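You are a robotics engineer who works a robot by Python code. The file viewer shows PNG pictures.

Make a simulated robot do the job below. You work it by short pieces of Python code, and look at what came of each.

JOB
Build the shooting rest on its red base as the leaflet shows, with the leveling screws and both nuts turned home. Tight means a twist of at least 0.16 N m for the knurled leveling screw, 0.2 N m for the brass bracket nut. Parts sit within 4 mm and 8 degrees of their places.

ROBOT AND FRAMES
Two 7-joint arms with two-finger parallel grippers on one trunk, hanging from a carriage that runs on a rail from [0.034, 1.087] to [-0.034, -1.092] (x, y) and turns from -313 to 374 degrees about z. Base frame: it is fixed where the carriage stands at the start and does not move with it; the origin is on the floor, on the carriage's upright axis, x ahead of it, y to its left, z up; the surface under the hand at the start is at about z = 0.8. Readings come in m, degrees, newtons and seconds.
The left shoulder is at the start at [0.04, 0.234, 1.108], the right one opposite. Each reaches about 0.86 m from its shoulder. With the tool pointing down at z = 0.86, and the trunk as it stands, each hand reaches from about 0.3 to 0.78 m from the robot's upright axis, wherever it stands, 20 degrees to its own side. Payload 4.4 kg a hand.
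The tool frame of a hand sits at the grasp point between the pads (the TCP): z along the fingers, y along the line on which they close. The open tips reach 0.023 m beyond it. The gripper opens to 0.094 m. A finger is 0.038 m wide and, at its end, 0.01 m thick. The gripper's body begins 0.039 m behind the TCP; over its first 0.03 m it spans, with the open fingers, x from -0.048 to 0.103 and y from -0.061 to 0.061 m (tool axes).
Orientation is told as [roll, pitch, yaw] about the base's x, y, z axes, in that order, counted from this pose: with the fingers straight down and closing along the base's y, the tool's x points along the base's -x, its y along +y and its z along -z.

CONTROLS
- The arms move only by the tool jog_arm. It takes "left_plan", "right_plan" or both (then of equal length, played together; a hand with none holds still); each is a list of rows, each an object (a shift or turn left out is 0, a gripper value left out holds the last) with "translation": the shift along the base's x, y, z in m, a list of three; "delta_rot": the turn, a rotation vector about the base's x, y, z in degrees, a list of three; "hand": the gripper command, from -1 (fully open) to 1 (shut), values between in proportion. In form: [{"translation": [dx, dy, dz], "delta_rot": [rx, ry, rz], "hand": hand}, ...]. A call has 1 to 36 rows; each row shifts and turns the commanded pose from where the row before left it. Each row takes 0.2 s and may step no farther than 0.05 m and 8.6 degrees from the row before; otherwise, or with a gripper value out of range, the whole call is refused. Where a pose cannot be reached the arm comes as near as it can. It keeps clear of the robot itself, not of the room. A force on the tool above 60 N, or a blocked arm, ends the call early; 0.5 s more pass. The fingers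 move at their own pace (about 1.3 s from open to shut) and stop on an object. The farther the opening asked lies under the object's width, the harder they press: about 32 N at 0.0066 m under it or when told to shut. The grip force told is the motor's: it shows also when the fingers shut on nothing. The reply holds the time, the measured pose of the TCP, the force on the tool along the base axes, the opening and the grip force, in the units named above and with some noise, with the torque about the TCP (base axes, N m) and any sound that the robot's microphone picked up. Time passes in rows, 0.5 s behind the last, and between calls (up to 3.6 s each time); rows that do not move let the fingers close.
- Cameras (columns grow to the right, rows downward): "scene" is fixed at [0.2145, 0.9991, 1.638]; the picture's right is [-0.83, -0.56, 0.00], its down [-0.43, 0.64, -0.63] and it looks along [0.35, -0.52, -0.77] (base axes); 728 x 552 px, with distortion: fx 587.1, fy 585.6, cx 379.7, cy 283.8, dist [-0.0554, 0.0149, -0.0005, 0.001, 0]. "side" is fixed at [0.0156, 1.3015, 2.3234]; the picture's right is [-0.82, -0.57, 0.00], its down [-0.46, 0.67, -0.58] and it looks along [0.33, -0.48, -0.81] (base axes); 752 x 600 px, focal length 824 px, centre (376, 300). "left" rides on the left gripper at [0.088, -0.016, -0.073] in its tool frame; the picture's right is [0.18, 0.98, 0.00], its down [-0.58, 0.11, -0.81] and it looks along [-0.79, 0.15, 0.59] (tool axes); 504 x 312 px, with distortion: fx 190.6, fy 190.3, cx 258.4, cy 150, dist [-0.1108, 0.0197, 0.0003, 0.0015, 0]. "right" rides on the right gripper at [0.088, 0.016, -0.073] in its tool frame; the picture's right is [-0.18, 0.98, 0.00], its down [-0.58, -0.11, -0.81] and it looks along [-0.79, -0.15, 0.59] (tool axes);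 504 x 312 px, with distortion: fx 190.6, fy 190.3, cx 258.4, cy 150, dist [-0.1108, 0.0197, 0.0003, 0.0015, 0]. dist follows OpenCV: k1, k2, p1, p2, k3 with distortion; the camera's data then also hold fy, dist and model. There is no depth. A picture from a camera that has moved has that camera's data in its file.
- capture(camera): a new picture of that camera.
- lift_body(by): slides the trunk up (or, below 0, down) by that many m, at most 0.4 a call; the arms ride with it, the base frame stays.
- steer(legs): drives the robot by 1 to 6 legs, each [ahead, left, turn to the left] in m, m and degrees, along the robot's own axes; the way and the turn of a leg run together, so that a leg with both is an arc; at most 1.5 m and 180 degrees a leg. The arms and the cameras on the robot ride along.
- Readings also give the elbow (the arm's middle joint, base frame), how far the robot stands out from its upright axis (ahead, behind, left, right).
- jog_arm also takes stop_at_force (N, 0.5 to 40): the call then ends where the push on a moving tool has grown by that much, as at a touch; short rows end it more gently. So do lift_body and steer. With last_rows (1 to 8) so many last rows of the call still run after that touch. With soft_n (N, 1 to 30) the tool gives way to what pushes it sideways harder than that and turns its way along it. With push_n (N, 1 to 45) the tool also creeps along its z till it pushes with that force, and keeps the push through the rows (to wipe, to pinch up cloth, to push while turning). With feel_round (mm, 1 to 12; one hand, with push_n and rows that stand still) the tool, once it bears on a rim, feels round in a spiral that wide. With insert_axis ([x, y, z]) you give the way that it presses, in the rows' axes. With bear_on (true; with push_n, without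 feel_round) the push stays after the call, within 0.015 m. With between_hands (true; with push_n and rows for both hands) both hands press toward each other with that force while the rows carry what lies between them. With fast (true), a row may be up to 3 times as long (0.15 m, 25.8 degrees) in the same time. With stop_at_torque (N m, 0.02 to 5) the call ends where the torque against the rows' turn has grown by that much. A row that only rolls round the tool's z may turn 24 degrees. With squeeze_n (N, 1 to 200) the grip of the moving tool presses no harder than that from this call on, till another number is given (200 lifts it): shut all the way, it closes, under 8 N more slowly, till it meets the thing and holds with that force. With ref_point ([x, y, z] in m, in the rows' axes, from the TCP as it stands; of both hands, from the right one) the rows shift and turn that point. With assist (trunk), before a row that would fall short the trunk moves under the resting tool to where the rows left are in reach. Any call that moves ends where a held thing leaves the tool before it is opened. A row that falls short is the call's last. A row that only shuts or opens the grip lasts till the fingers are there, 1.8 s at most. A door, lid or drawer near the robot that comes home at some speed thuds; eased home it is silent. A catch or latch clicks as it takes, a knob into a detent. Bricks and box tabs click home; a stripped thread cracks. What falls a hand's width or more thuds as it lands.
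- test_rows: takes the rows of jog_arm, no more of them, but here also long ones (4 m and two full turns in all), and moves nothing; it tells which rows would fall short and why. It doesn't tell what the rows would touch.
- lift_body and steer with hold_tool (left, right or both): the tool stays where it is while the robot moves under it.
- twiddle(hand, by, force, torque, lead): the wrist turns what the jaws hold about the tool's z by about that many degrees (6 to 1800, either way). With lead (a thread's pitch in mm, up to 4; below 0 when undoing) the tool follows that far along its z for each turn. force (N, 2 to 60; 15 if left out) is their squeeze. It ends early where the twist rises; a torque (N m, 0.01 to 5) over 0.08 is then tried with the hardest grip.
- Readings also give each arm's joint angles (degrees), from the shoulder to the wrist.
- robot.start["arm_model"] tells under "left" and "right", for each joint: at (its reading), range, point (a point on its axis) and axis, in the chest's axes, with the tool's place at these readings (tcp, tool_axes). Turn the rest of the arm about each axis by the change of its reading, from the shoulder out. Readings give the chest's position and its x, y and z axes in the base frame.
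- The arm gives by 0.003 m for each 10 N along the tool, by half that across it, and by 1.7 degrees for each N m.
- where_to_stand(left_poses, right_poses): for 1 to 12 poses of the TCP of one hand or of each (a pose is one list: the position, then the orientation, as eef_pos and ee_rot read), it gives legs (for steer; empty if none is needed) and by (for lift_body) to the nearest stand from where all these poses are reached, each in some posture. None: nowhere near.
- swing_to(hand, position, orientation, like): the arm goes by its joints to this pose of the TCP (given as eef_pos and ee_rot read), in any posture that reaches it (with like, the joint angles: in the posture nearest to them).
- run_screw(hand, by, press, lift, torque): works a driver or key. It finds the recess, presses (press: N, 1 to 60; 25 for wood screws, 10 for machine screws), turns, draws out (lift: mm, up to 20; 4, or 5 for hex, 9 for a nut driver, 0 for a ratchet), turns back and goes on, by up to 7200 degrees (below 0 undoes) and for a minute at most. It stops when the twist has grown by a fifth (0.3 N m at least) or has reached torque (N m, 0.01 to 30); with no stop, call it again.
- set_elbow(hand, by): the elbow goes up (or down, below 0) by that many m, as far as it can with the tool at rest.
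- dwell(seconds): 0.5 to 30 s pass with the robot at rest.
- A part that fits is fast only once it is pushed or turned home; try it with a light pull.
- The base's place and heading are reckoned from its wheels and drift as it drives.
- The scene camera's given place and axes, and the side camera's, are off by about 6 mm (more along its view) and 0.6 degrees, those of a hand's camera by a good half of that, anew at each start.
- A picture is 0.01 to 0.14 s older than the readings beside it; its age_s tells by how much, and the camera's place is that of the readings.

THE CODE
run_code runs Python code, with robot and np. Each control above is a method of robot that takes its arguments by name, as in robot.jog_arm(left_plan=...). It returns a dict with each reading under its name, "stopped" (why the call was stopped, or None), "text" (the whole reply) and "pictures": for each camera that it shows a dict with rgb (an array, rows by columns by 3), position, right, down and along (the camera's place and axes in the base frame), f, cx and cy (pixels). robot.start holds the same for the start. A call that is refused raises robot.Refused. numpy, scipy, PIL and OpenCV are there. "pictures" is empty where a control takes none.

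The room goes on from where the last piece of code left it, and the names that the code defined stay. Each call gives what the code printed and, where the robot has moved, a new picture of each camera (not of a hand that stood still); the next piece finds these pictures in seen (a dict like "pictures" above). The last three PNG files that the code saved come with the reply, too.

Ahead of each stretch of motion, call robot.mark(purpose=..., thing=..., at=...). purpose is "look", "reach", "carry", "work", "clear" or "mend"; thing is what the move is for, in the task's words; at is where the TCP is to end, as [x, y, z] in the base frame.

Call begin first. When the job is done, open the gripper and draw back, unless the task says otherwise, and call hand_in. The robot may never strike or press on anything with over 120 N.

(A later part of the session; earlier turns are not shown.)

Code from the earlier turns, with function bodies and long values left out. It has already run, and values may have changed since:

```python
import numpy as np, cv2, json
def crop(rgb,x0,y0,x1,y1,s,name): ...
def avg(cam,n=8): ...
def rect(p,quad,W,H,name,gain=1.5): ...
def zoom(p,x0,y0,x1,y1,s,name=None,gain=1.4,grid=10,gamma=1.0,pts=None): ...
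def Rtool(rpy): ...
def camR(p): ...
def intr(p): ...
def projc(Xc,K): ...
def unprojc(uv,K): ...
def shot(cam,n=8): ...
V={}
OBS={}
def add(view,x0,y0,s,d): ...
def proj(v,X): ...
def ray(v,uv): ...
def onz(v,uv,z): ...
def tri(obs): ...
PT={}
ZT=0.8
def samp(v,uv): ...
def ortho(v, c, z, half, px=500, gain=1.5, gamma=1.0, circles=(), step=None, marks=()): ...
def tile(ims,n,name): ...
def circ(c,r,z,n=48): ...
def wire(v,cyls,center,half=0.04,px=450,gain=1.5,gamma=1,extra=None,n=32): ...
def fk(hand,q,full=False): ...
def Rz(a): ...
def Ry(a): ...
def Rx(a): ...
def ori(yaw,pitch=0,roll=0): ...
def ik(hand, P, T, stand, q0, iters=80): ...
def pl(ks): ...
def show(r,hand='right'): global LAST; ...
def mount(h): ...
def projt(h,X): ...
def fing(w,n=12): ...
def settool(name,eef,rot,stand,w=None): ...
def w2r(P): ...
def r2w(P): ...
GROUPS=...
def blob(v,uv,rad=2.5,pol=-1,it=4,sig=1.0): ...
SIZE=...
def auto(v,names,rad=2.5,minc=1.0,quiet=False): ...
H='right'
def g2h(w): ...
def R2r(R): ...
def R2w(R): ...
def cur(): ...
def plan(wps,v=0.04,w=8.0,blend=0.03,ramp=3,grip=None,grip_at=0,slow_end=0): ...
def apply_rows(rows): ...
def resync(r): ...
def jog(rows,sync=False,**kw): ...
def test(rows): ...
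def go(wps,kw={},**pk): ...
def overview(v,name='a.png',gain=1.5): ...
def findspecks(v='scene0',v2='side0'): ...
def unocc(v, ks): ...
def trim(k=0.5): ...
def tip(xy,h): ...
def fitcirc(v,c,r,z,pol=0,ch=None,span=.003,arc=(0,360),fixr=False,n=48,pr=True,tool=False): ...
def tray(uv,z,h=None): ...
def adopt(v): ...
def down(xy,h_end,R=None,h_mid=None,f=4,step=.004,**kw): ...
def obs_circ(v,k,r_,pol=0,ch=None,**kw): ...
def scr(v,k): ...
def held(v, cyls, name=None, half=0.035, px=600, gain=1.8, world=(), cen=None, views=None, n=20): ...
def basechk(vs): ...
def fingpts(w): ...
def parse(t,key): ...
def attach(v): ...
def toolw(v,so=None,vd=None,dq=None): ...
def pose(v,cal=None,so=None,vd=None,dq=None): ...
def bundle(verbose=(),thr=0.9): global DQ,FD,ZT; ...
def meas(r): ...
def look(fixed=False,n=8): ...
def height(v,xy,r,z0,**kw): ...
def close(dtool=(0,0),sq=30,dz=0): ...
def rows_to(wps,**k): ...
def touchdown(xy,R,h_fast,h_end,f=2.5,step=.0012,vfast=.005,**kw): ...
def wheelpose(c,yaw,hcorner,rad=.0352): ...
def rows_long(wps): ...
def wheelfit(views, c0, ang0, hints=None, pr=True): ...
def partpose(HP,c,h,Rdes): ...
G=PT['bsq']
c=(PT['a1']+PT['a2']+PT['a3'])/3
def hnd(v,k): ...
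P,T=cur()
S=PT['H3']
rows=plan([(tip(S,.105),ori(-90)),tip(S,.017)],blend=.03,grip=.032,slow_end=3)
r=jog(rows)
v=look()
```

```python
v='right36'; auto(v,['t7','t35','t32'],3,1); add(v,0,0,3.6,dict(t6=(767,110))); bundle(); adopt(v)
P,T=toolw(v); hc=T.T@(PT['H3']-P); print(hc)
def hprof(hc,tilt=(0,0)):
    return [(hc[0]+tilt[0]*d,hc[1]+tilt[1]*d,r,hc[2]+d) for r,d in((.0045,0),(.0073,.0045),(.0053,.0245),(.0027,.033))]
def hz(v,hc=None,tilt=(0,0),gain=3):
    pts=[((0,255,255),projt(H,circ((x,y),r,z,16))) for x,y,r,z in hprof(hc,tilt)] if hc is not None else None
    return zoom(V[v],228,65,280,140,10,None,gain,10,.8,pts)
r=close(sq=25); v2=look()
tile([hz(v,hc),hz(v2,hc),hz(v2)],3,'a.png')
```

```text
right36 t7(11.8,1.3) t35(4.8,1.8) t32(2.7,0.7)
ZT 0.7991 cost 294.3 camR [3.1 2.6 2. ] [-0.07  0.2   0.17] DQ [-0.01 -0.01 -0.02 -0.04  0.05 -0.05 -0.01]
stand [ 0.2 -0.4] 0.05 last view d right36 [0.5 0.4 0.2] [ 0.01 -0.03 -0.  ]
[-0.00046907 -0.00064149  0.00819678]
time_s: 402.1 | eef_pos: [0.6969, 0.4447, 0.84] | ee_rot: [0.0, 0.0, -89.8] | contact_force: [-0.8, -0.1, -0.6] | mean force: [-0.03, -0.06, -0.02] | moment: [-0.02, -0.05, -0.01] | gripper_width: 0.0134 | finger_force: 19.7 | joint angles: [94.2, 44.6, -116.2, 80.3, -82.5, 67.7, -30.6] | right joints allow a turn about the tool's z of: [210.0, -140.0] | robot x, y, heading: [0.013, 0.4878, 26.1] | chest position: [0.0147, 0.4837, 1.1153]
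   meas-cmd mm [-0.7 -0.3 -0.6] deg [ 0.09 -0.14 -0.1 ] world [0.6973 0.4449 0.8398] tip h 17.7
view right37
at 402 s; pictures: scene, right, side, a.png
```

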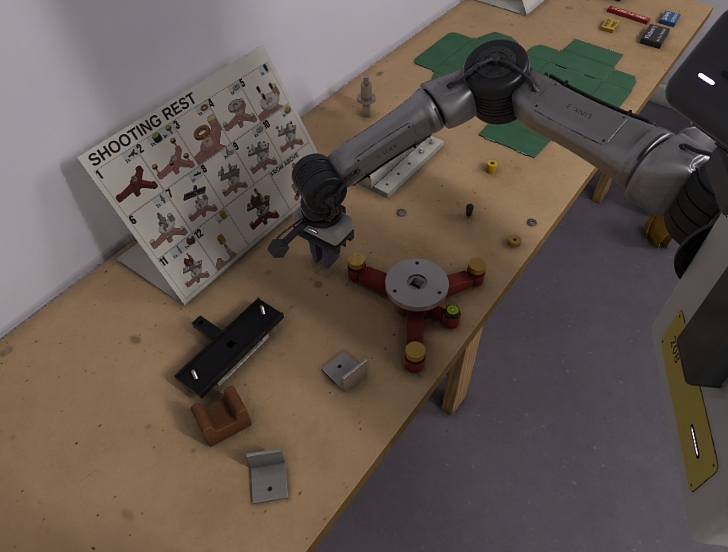

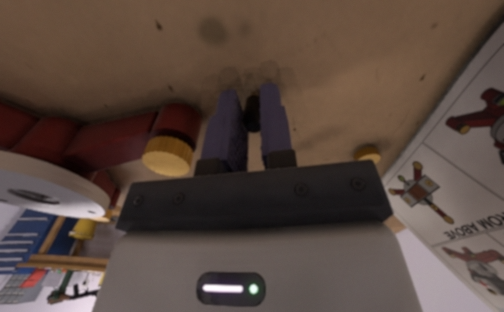

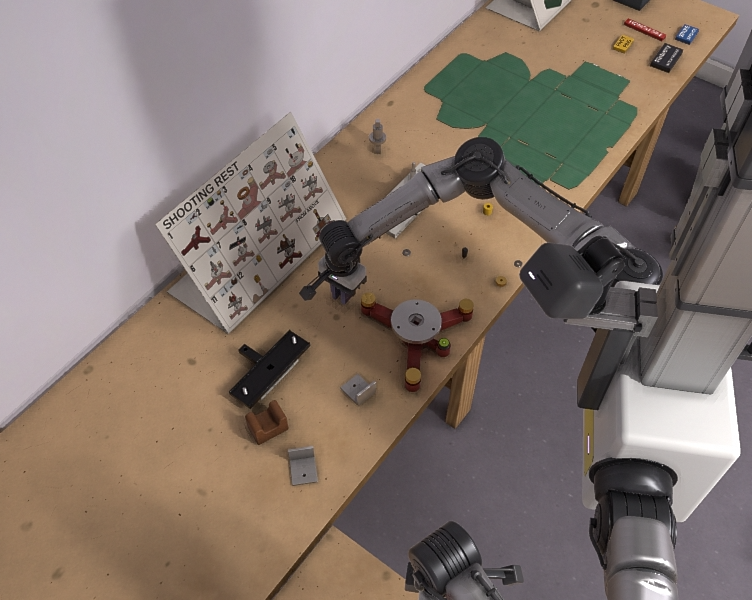

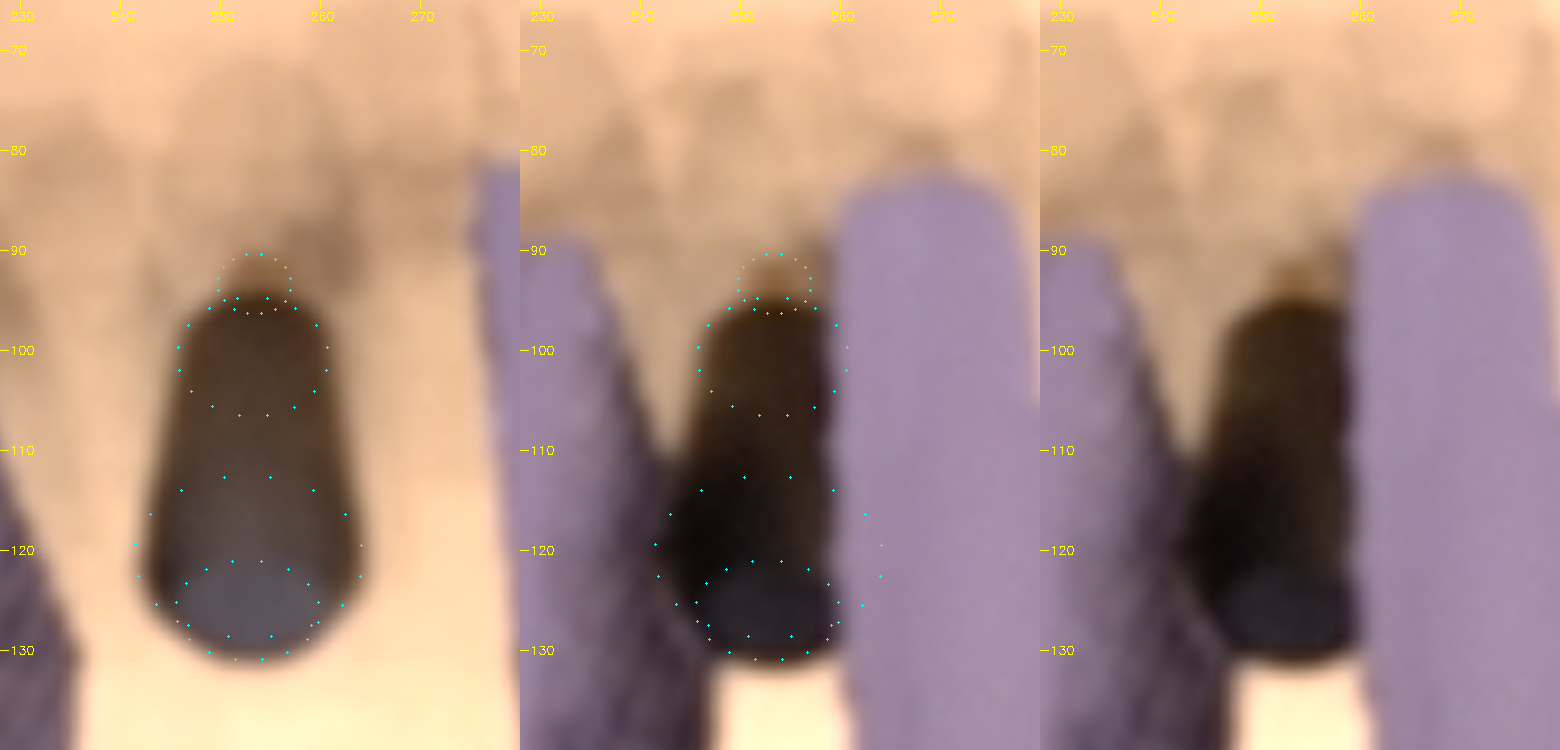

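```python
A=PT['a1']; P,T=cur()
def over(A,hc,R,h):
    o=R@np.array([hc[0],hc[1],0]); return (tip(np.array(A[:2])-o[:2],h),R)
robot.mark(purpose='carry',thing='wheel handle',at=tip(A,.075).tolist())
r=go([tip(P,.105),over(A,hc,ori(-90),.096)],blend=.03,v=.035,slow_end=1); v=look(True); overview(v,gain=2)
```

```text
time_s: 404.6 | eef_pos: [0.5319, 0.4703, 0.9182] | ee_rot: [0.1, 0.1, -90.2] | contact_force: [0.6, -0.1, -0.2] | moment: [0.02, -0.01, 0.02] | gripper_width: 0.0134 | finger_force: 19.8 | joint angles: [106.1, 50.8, -115.6, 117.5, -87.0, 73.8, 0.4] | right joints allow a turn about the tool's z of: [170.0, -170.0] | robot x, y, heading: [0.013, 0.4878, 26.1] | chest position: [0.0161, 0.4839, 1.1098]
   meas-cmd mm [ 0.3 -1.1 -0.1] deg [ 0.12 -0.05 -0.19] world [0.5322 0.4704 0.918 ] tip h 95.9
view right38
at 405 s; pictures: scene, right, side, a.png
```

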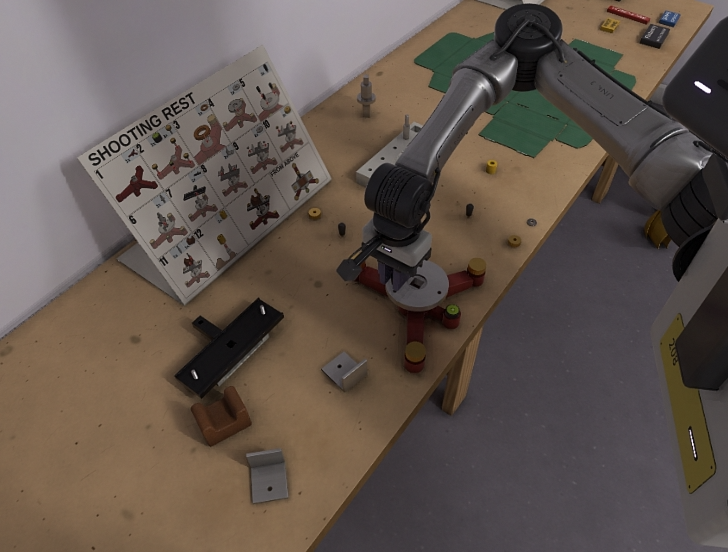

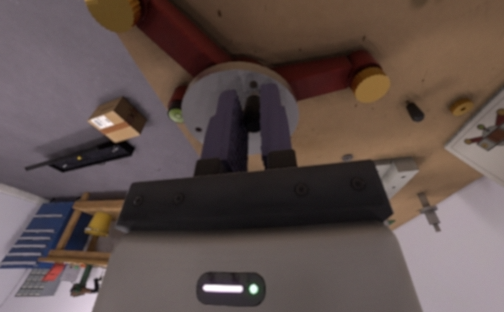

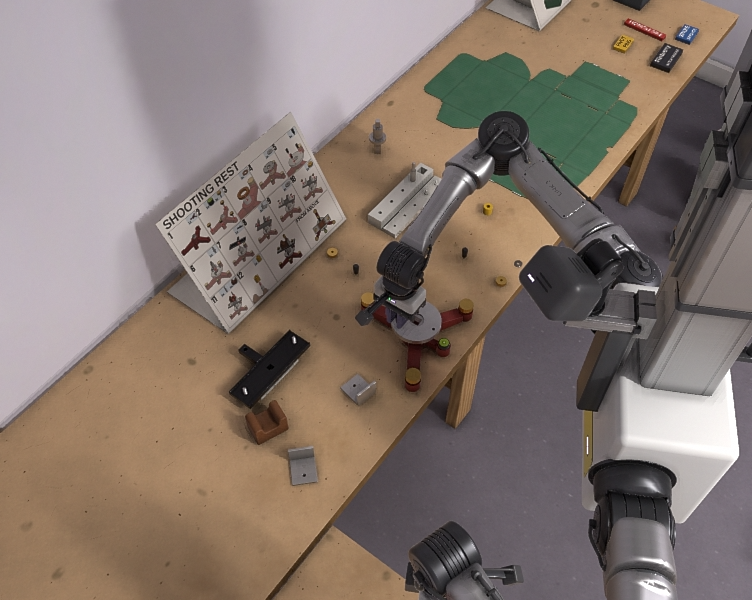

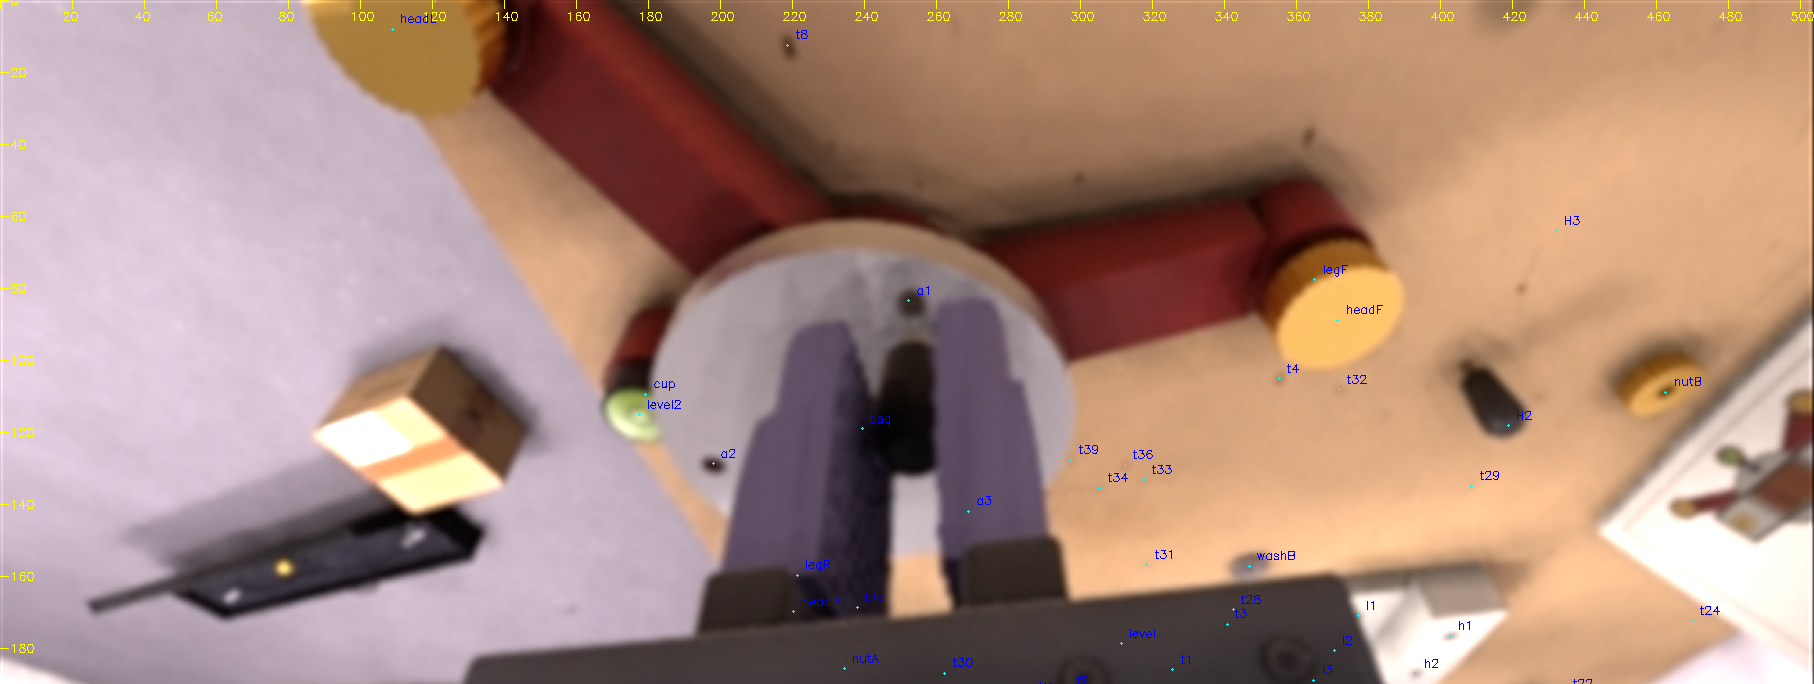

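```python
v='right38'; auto(v,['t8','t4','t32','t36','t29','h1','nutB'],2.5,1); obs_circ(v,'a1',.003,pol=1,span=.002); obs_circ(v,'a2',.003,pol=1,span=.002); obs_circ(v,'headF',.0158,ch=(0,1,-.5),pol=0,span=.002)
bundle(['a1','a2']); adopt(v); A=PT['a1']; P,T=cur()
pin=P+T@[hc[0]-.0002,hc[1],hc[2]+.033]; d=A-pin; print('offset mm',d*1e3)
ims=held(v,hprof(hc),None,.02,500,2.5,world=[(A,.003,A[2])],n=12); tile(ims+[hz(v,hc)],4,'b.png')
if np.linalg.norm(d[:2])<.0025:
    rows=plan([(tip(P[:2]+d[:2],.088),ori(-90)),tip(P[:2]+d[:2],.071)],v=.002,blend=.002,ramp=1)
    r=jog(rows,stop_at_force=2.5); v=look(True); tile([hz(v,hc)]+held(v,hprof(hc),None,.025,600,2.5,n=12)[1:],3,'a.png')
```

```text
right38 t8(7.2,0.8) t4(4.4,0.3) t32(2.4,0.3) t36(1.9,0.2) t29(1.2,0.3) h1(10.8,0.1) nutB(8.8,0.2)
right38 circle [0.5317 0.4703] r 3.09 mad 0.09
right38 circle [0.4678 0.431 ] r 2.71 mad 0.05
right38 circle [0.6361 0.4353] r 15.74 mad 0.14
ZT 0.7992 cost 298.1 camR [3.1 2.6 2. ] [-0.07  0.21  0.17] DQ [-0.01 -0.01 -0.02 -0.04  0.05 -0.04 -0.01]
stand [ 0.2 -0.4] 0.05 last view d right38 [-0.3  0.4 -0.1] [-0.02 -0.05 -0.05]
a1 [0.5314 0.471  0.865 ] h=65.9
a2 [0.4678 0.4318 0.8649] h=65.8
offset mm [ -0.37796332   0.63778744 -11.0953093 ]
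time_s: 407.6 | eef_pos: [0.5313, 0.4715, 0.8969] | ee_rot: [0.1, 0.1, -90.2] | contact_force: [0.1, -0.8, 1.1] | moment: [0.03, -0.02, 0.01] | gripper_width: 0.0134 | finger_force: 19.7 | joint angles: [103.8, 50.5, -116.2, 117.2, -89.3, 72.2, 1.1] | right joints allow a turn about the tool's z of: [170.0, -170.0] | robot x, y, heading: [0.013, 0.4878, 26.1] | chest position: [0.0162, 0.4839, 1.1098] | heard: snap | stopped in row 13 (right hand): the force on the tool changed by as much as was asked; the commanded pose now lies on the row's line, as far along as the tool got
STOPPED: stopped in row 13 (right hand): the force on the tool changed by as much as was asked; the commanded pose now lies on the row's line, as far along as the tool got
   meas-cmd mm [-0.4  0.   3.6] deg [ 0.12 -0.05 -0.19] world [0.5316 0.4716 0.8967] tip h 74.6
view right39
at 408 s; pictures: scene, right, side, a.png
```

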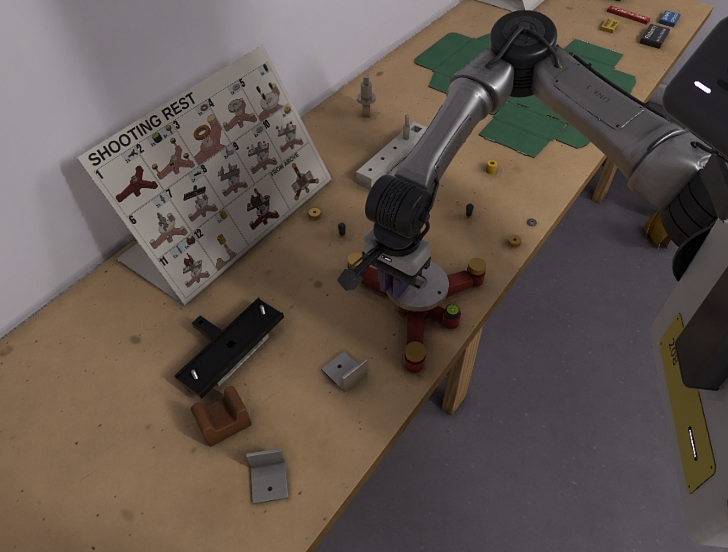

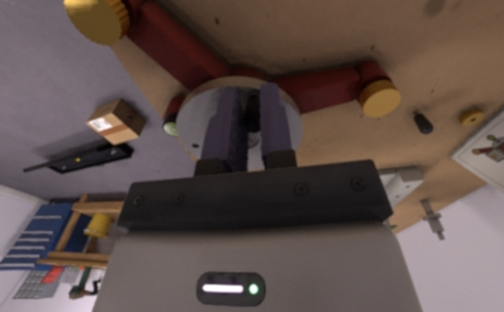

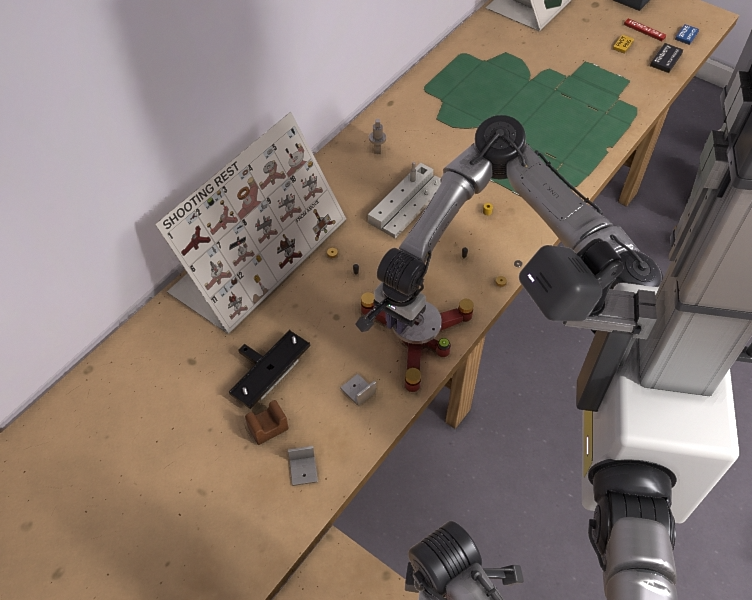

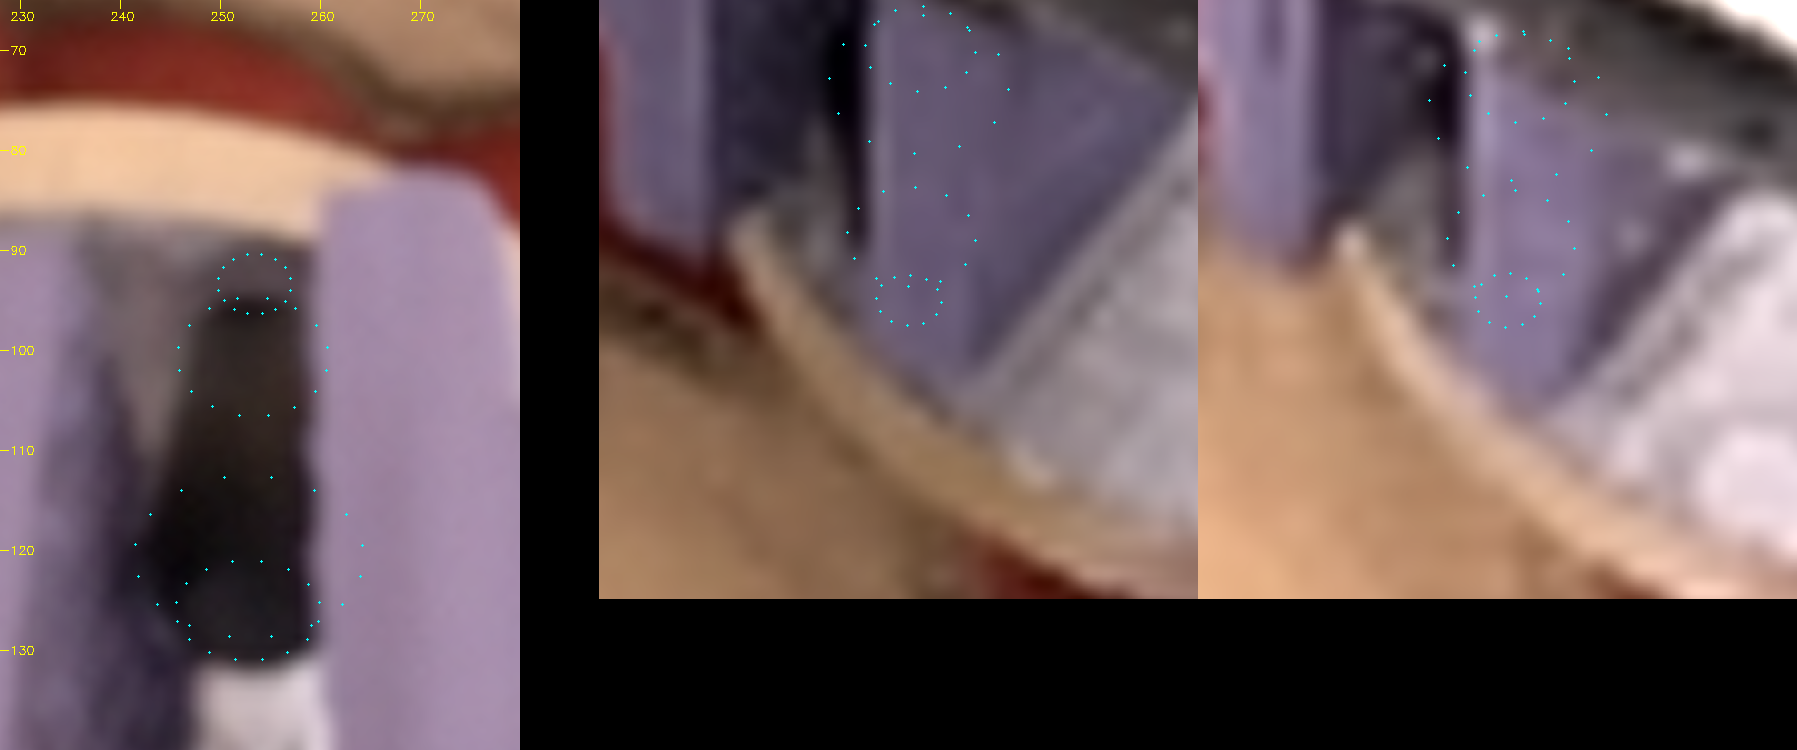

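```python
P,T=cur(); S=PT['H2']
robot.mark(purpose='clear',thing='wheel handle',at=tip(P,.11).tolist())
r=jog([{'hand':g2h(.032)}]); trim(.5)
robot.mark(purpose='reach',thing='wheel handle',at=tip(S,.017).tolist())
rows=plan([tip(P,.115),(tip(S,.10),ori(-90)),tip(S,.017)],blend=[.015,.03],slow_end=3)
r=jog(rows); v=look(True); overview(v,gain=2); print('elbow',r['right_elbow'])
P,T=toolw(v); hc=T.T@(PT['H2']-P); print(hc); tile([hz(v,hc)],1,'b.png')
```

```text
time_s: 408.8 | eef_pos: [0.5313, 0.4715, 0.8969] | ee_rot: [0.1, 0.1, -90.2] | contact_force: [0.1, 0.5, 0.1] | mean force: [-0.43, -0.21, 0.38] | moment: [-0.01, 0.02, 0.01] | gripper_width: 0.0317 | finger_force: 0.0 | joint angles: [103.8, 50.5, -116.3, 117.2, -89.3, 72.2, 1.0] | right joints allow a turn about the tool's z of: [170.0, -170.0] | robot x, y, heading: [0.013, 0.4878, 26.1] | chest position: [0.0162, 0.484, 1.1098]
   meas-cmd mm [-0. -0. -0.] deg [-0. -0. -0.] world [0.5316 0.4716 0.8967] tip h 74.6
time_s: 411.6 | eef_pos: [0.7156, 0.3678, 0.8399] | ee_rot: [0.2, -0.4, -89.8] | contact_force: [0.5, -0.2, -0.5] | moment: [-0.03, 0.0, 0.03] | gripper_width: 0.0317 | finger_force: 0.1 | joint angles: [95.1, 52.5, -116.4, 80.0, -83.0, 68.7, -38.6] | right joints allow a turn about the tool's z of: [210.0, -130.0] | robot x, y, heading: [0.013, 0.4878, 26.1] | chest position: [0.0148, 0.4832, 1.109]
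   meas-cmd mm [-2.1 -0.8  0.6] deg [-0.37 -0.19  0.21] world [0.716  0.368  0.8398] tip h 17.6
view right40
elbow [0.5021, 0.1498, 1.1154]
[0.00109248 0.00128878 0.00694595]
at 412 s; pictures: scene, right, side, a.png, b.png
```

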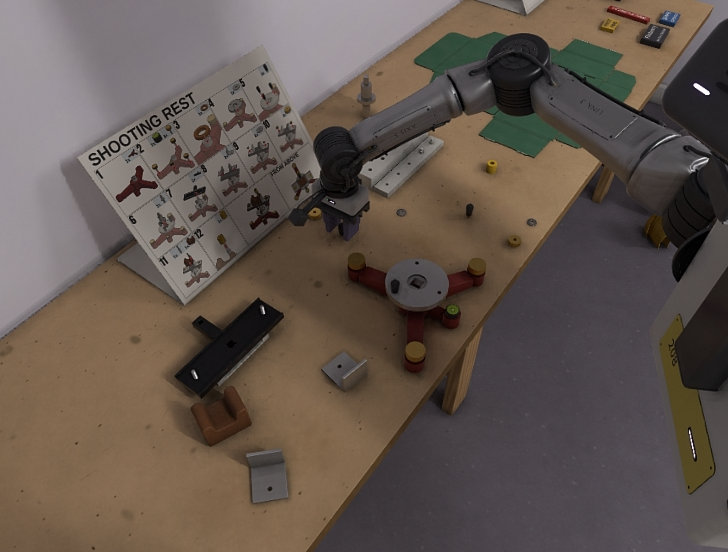

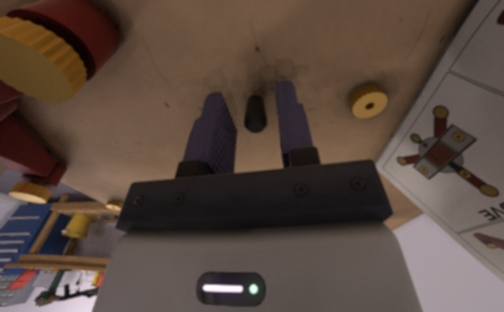

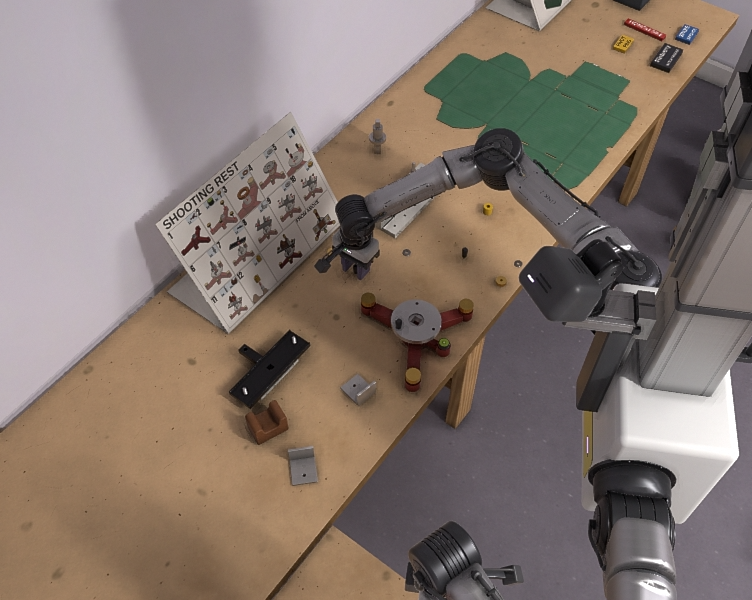

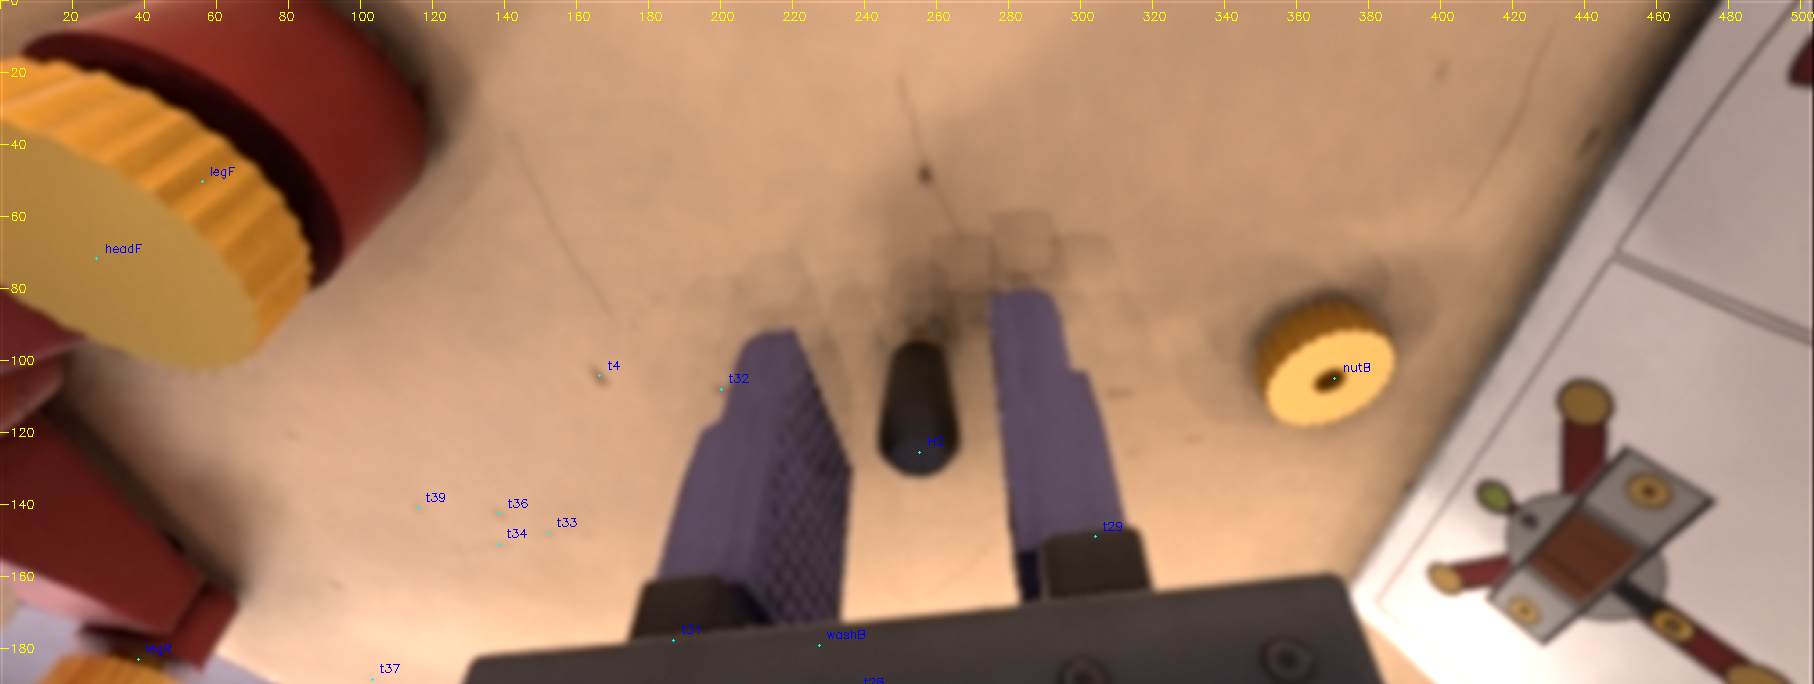

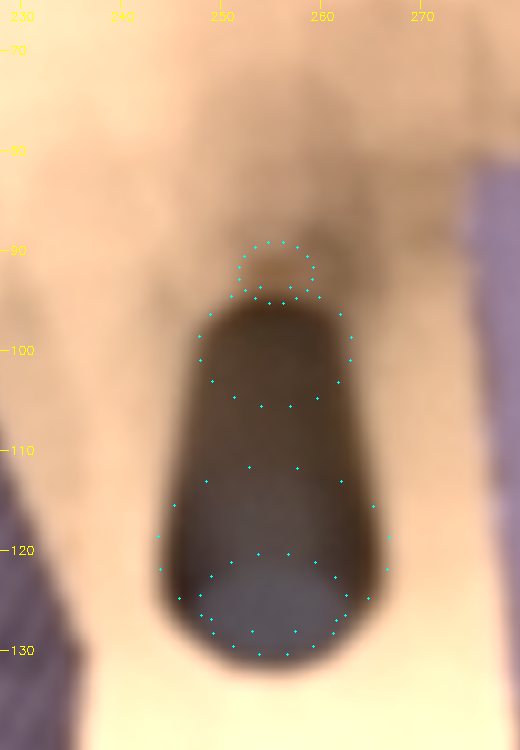

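```python
v='right40'
def hcent(v):
    g=V[v]['f32'][88:140,238:272].mean(2); bg=np.percentile(g,70); ob=np.percentile(g,10); m=np.clip((0.55*bg+.45*ob-g)/(.25*(bg-ob))+.5,0,1); m[:5]=0
    yy,xx=np.mgrid[88:140,238:272]; return np.array([(xx*m).sum(),(yy*m).sum()])/m.sum()
HREF=np.array([-.00047,-.00064,.0082]); c0=hcent('right36')
def hfit(v,ztop):
    d=hcent(v)-c0; uv=projt(H,HREF+[0,0,.014])+d; p=tray(uv,ztop+.014); return np.array([p[0],p[1],ztop])
auto(v,['t4','t39','t36','t33'],2.5,1); obs_circ(v,'nutB',.003,pol=1,span=.002); bundle(['nutB']); adopt(v)
hc=hfit(v,toolw(v)[0][2]-PT['H2'][2]); print(hc,c0,hcent(v))
r=close((0,hc[1]+.0005),sq=25); v2=look(); hc[1]=-.0005
tile([hz('right37',HREF),hz(v2,hc),hz(v2)],3,'a.png')
```

```text
right40 t4(6.2,0.5) t39(1.7,0.0) t36(2.1,0.2) t33(1.3,0.2)
right40 circle [0.798  0.3523] r 2.83 mad 0.04
ZT 0.7992 cost 300.7 camR [3.1 2.6 2. ] [-0.08  0.21  0.17] DQ [-0.01 -0.01 -0.02 -0.05  0.05 -0.04 -0.01]
stand [ 0.1 -0.4] 0.06 last view d right40 [0.4 0.5 0.2] [0.   0.01 0.04]
nutB [0.7985 0.3528 0.8109] h=11.7
[8.47326310e-05 8.17615181e-04 7.05146587e-03] [253.55693089 112.14040177] [255.51656495 112.38365436]
time_s: 412.9 | eef_pos: [0.7184, 0.3677, 0.8392] | ee_rot: [0.2, -0.4, -89.8] | contact_force: [-0.6, -0.7, 1.2] | moment: [-0.01, 0.02, -0.02] | gripper_width: 0.0132 | finger_force: 20.0 | joint angles: [95.0, 52.4, -116.4, 79.6, -82.9, 68.8, -38.9] | right joints allow a turn about the tool's z of: [210.0, -130.0] | robot x, y, heading: [0.013, 0.4878, 26.1] | chest position: [0.0148, 0.4833, 1.109]
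   meas-cmd mm [ 0.3 -0.3 -0.3] deg [-0.08 -0.01 -0.14] world [0.7188 0.3679 0.8391] tip h 16.8
view right41
at 413 s; pictures: scene, right, side, a.png
```

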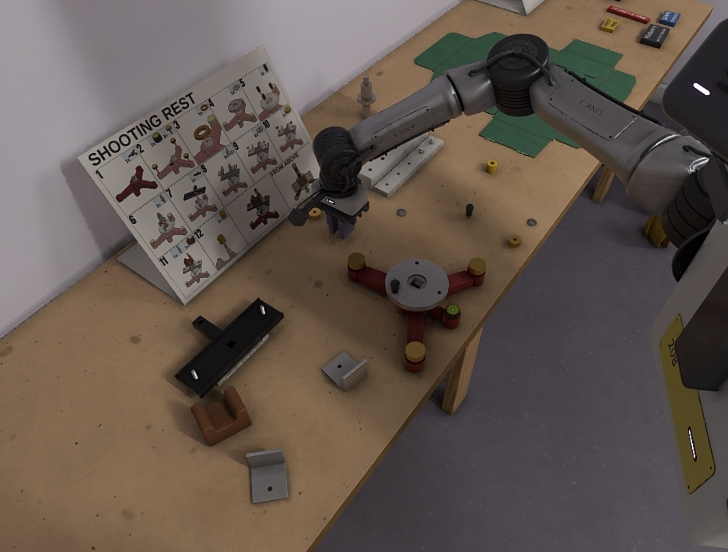

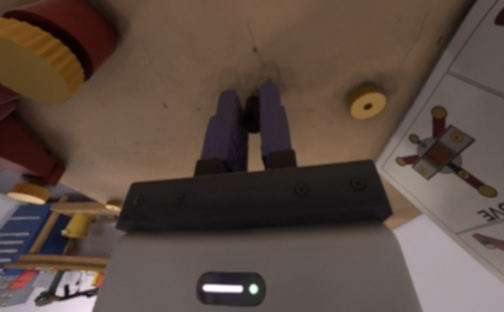

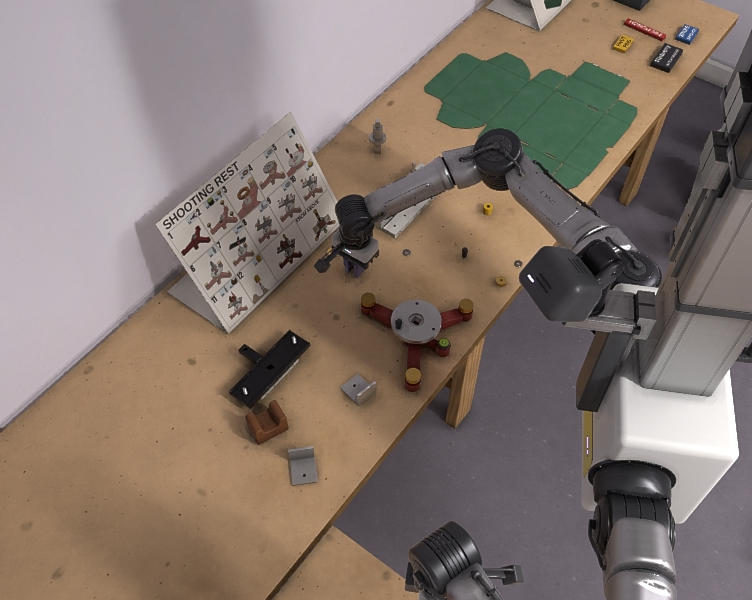

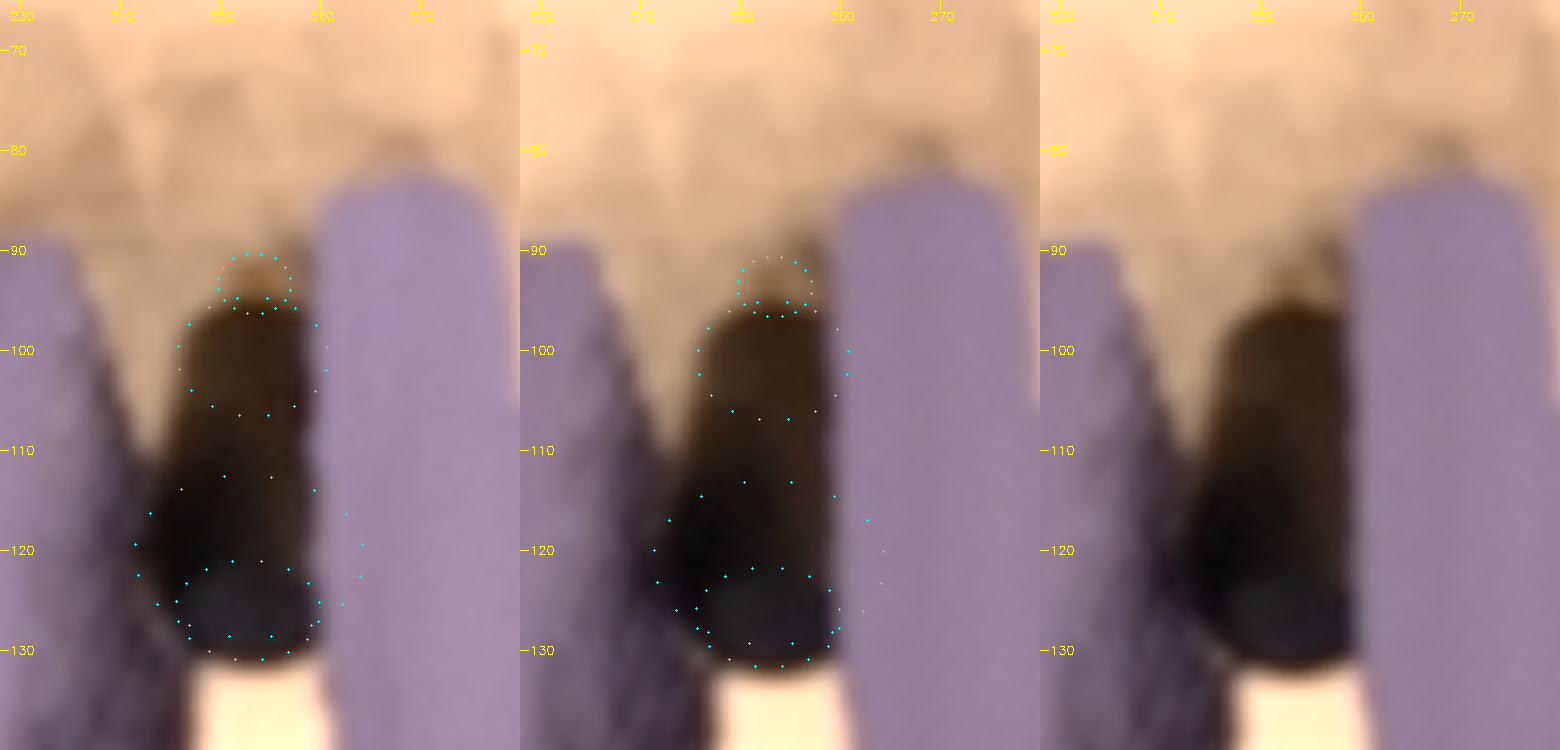

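```python
hc[1]=-.0006; A=PT['a3']; trim(.3); P,T=cur()
robot.mark(purpose='carry',thing='wheel handle',at=tip(A,.075).tolist())
r=go([tip(P,.105),over(A,hc,ori(-90),.095)],blend=.03,v=.035,slow_end=1); v=look(True); overview(v,gain=2)
auto(v,['t4','t32','t36','t39','t29','t31','h1','l1','l2','h2','nutB'],2,1.3); obs_circ(v,'headF',.0158,ch=(0,1,-.5),pol=0,span=.002)
c,_=fitcirc(v,A,.003,A[2],pol=1,span=.0025); P,T=toolw(v); pin=P+T@[hc[0]-.0002,hc[1],hc[2]+.033]; print(A,(np.r_[c,A[2]]-pin)*1e3)
```

```text
time_s: 415.5 | eef_pos: [0.5342, 0.398, 0.9166] | ee_rot: [-0.1, 0.1, -90.1] | contact_force: [-0.2, 0.1, -0.4] | moment: [-0.03, -0.02, 0.01] | gripper_width: 0.0132 | finger_force: 19.6 | joint angles: [105.8, 63.3, -115.5, 122.1, -89.9, 76.6, -6.5] | right joints allow a turn about the tool's z of: [170.0, -160.0] | robot x, y, heading: [0.013, 0.4878, 26.1] | chest position: [0.0162, 0.4833, 1.1151]
   meas-cmd mm [ 0.4  1.1 -0.8] deg [ 0.12  0.15 -0.08] world [0.5345 0.3981 0.9165] tip h 94.2
view right42
right42 t4(5.9,0.7) t32(3.6,0.8) t36(2.6,0.6) t39(2.0,0.7) t29(1.7,0.7) h1(13.4,0.4) l1(11.2,0.5) l2(8.8,0.5) h2(12.2,0.4)
right42 circle [0.6351 0.4362] r 15.67 mad 0.09
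right42 circle [0.5333 0.3972] r 3.03 mad 0.09
[0.53345595 0.39707244 0.86484139] [ -0.41739723  -0.65644993 -12.19327902]
at 416 s; pictures: scene, right, side, a.png
```

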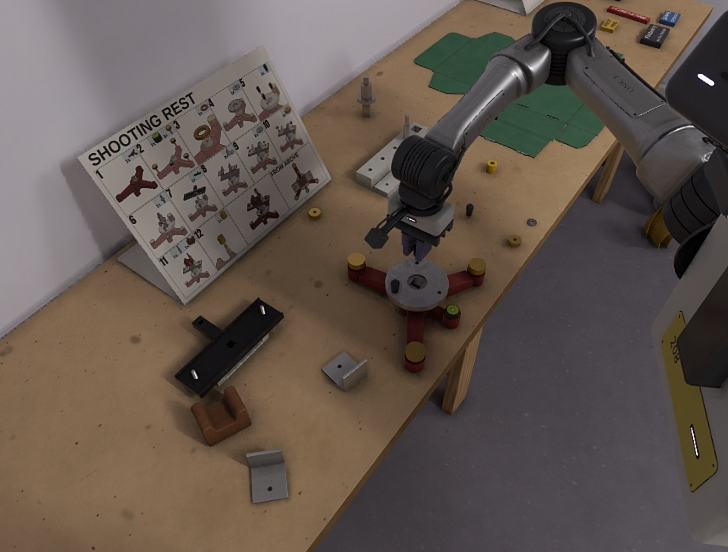

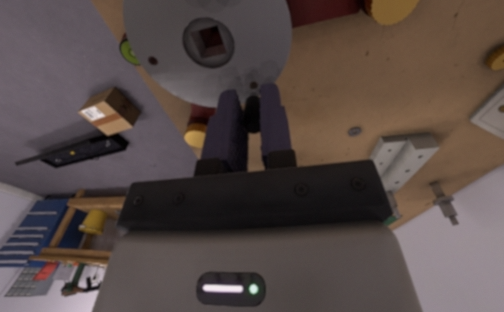

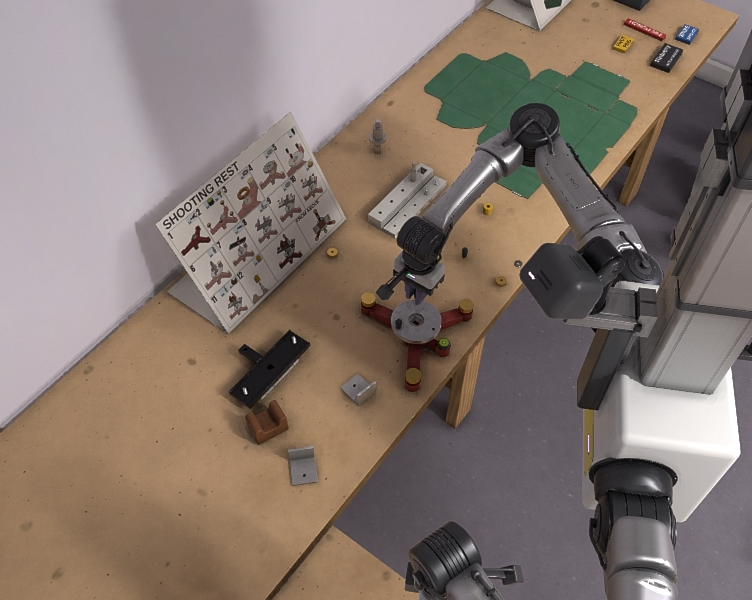

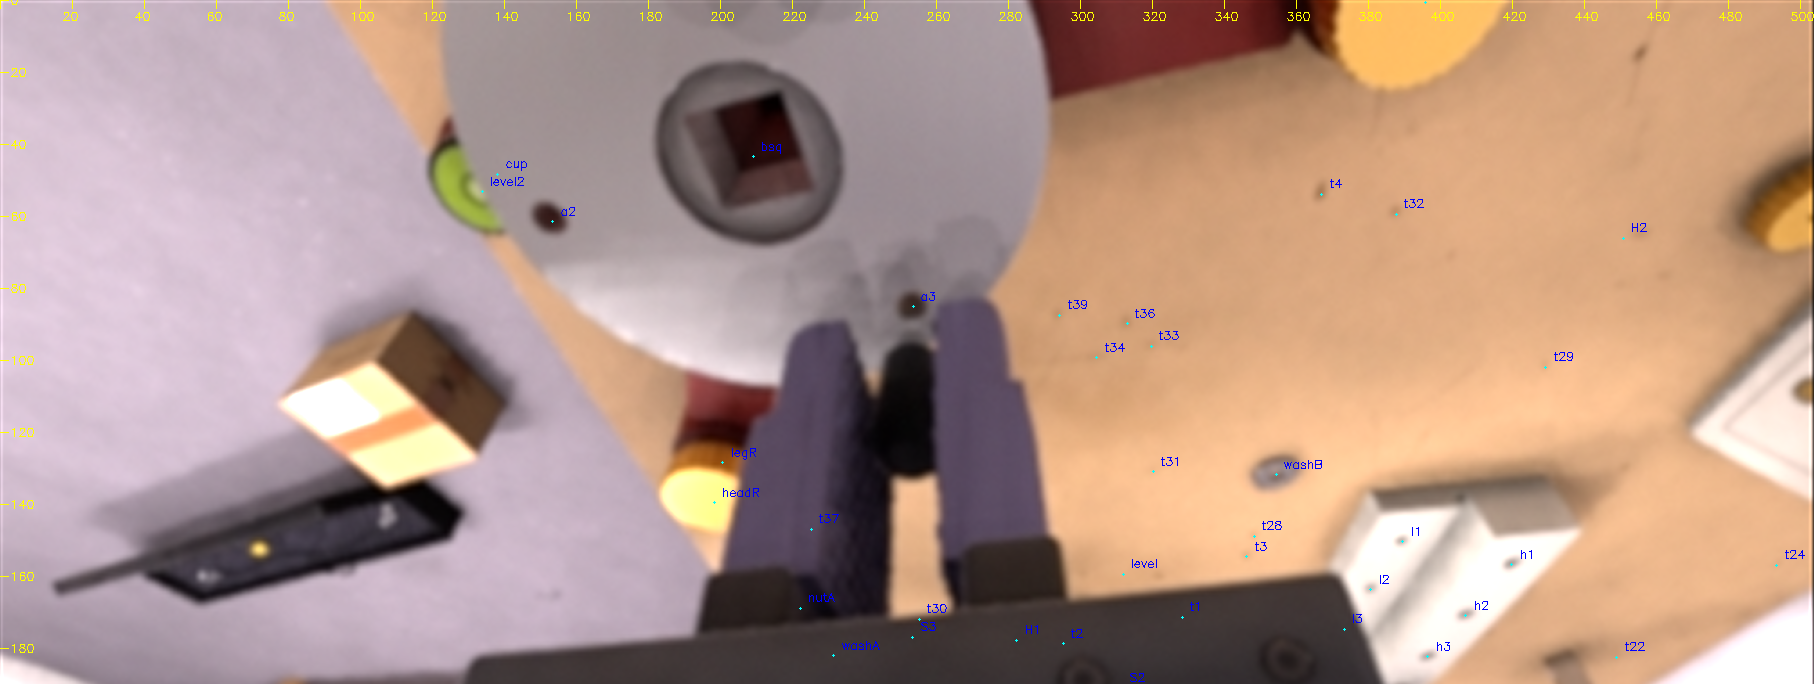

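```python
OBS.pop((v,'headF')); OBS.pop(('scene35','a3'),None); obs_circ(v,'a2',.003,pol=1,span=.002); obs_circ(v,'a3',.003,pol=1,span=.002)
bundle(['a2','a3']); adopt(v); P,T=cur()
c,_=fitcirc(v,PT['a3'],.003,PT['a3'][2],pol=1,span=.0025); pin=P+T@[hc[0]-.0002,hc[1],hc[2]+.033]; d=np.r_[c,PT['a3'][2]]-pin; print(d*1e3)
rows=plan([(tip(P[:2]+d[:2],.087),ori(-90)),tip(P[:2]+d[:2],.070)],v=.002,blend=.002,ramp=1)
r=jog(rows,stop_at_force=2.5); v=look(); tile([hz(v,hc)],1,'a.png')
```

```text
right42 circle [0.4676 0.4326] r 3.13 mad 0.04
right42 circle [0.5333 0.3972] r 3.03 mad 0.11
ZT 0.7992 cost 292.0 camR [3.1 2.7 2. ] [-0.08  0.21  0.18] DQ [-0.01 -0.02 -0.02 -0.04  0.05 -0.03 -0.01]
stand [ 0.1 -0.4] 0.05 last view d right42 [ 0.3 -0.4  0.2] [-0.03 -0.04 -0.02]
a2 [0.4678 0.4321 0.8652] h=66.0
a3 [0.5336 0.3969 0.8652] h=66.0
right42 circle [0.5336 0.3969] r 3.02 mad 0.10
[ -0.37325155  -0.57321154 -12.04497815]
time_s: 418.6 | eef_pos: [0.534, 0.3966, 0.8966] | ee_rot: [-0.1, 0.0, -90.0] | contact_force: [-0.1, -0.9, -0.5] | moment: [-0.04, -0.03, 0.03] | gripper_width: 0.0132 | finger_force: 19.8 | joint angles: [103.3, 63.0, -116.2, 121.7, -92.4, 74.6, -6.1] | right joints allow a turn about the tool's z of: [170.0, -160.0] | robot x, y, heading: [0.013, 0.4878, 26.1] | chest position: [0.0163, 0.4833, 1.1151] | heard: snap | stopped in row 13 (right hand): the force on the tool changed by as much as was asked; the commanded pose now lies on the row's line, as far along as the tool got
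STOPPED: stopped in row 13 (right hand): the force on the tool changed by as much as was asked; the commanded pose now lies on the row's line, as far along as the tool got
   meas-cmd mm [ 0.  -0.2  4.2] deg [0.01 0.15 0.02] world [0.5343 0.3967 0.8965] tip h 74.2
view right43
at 419 s; pictures: scene, right, side, a.png
```

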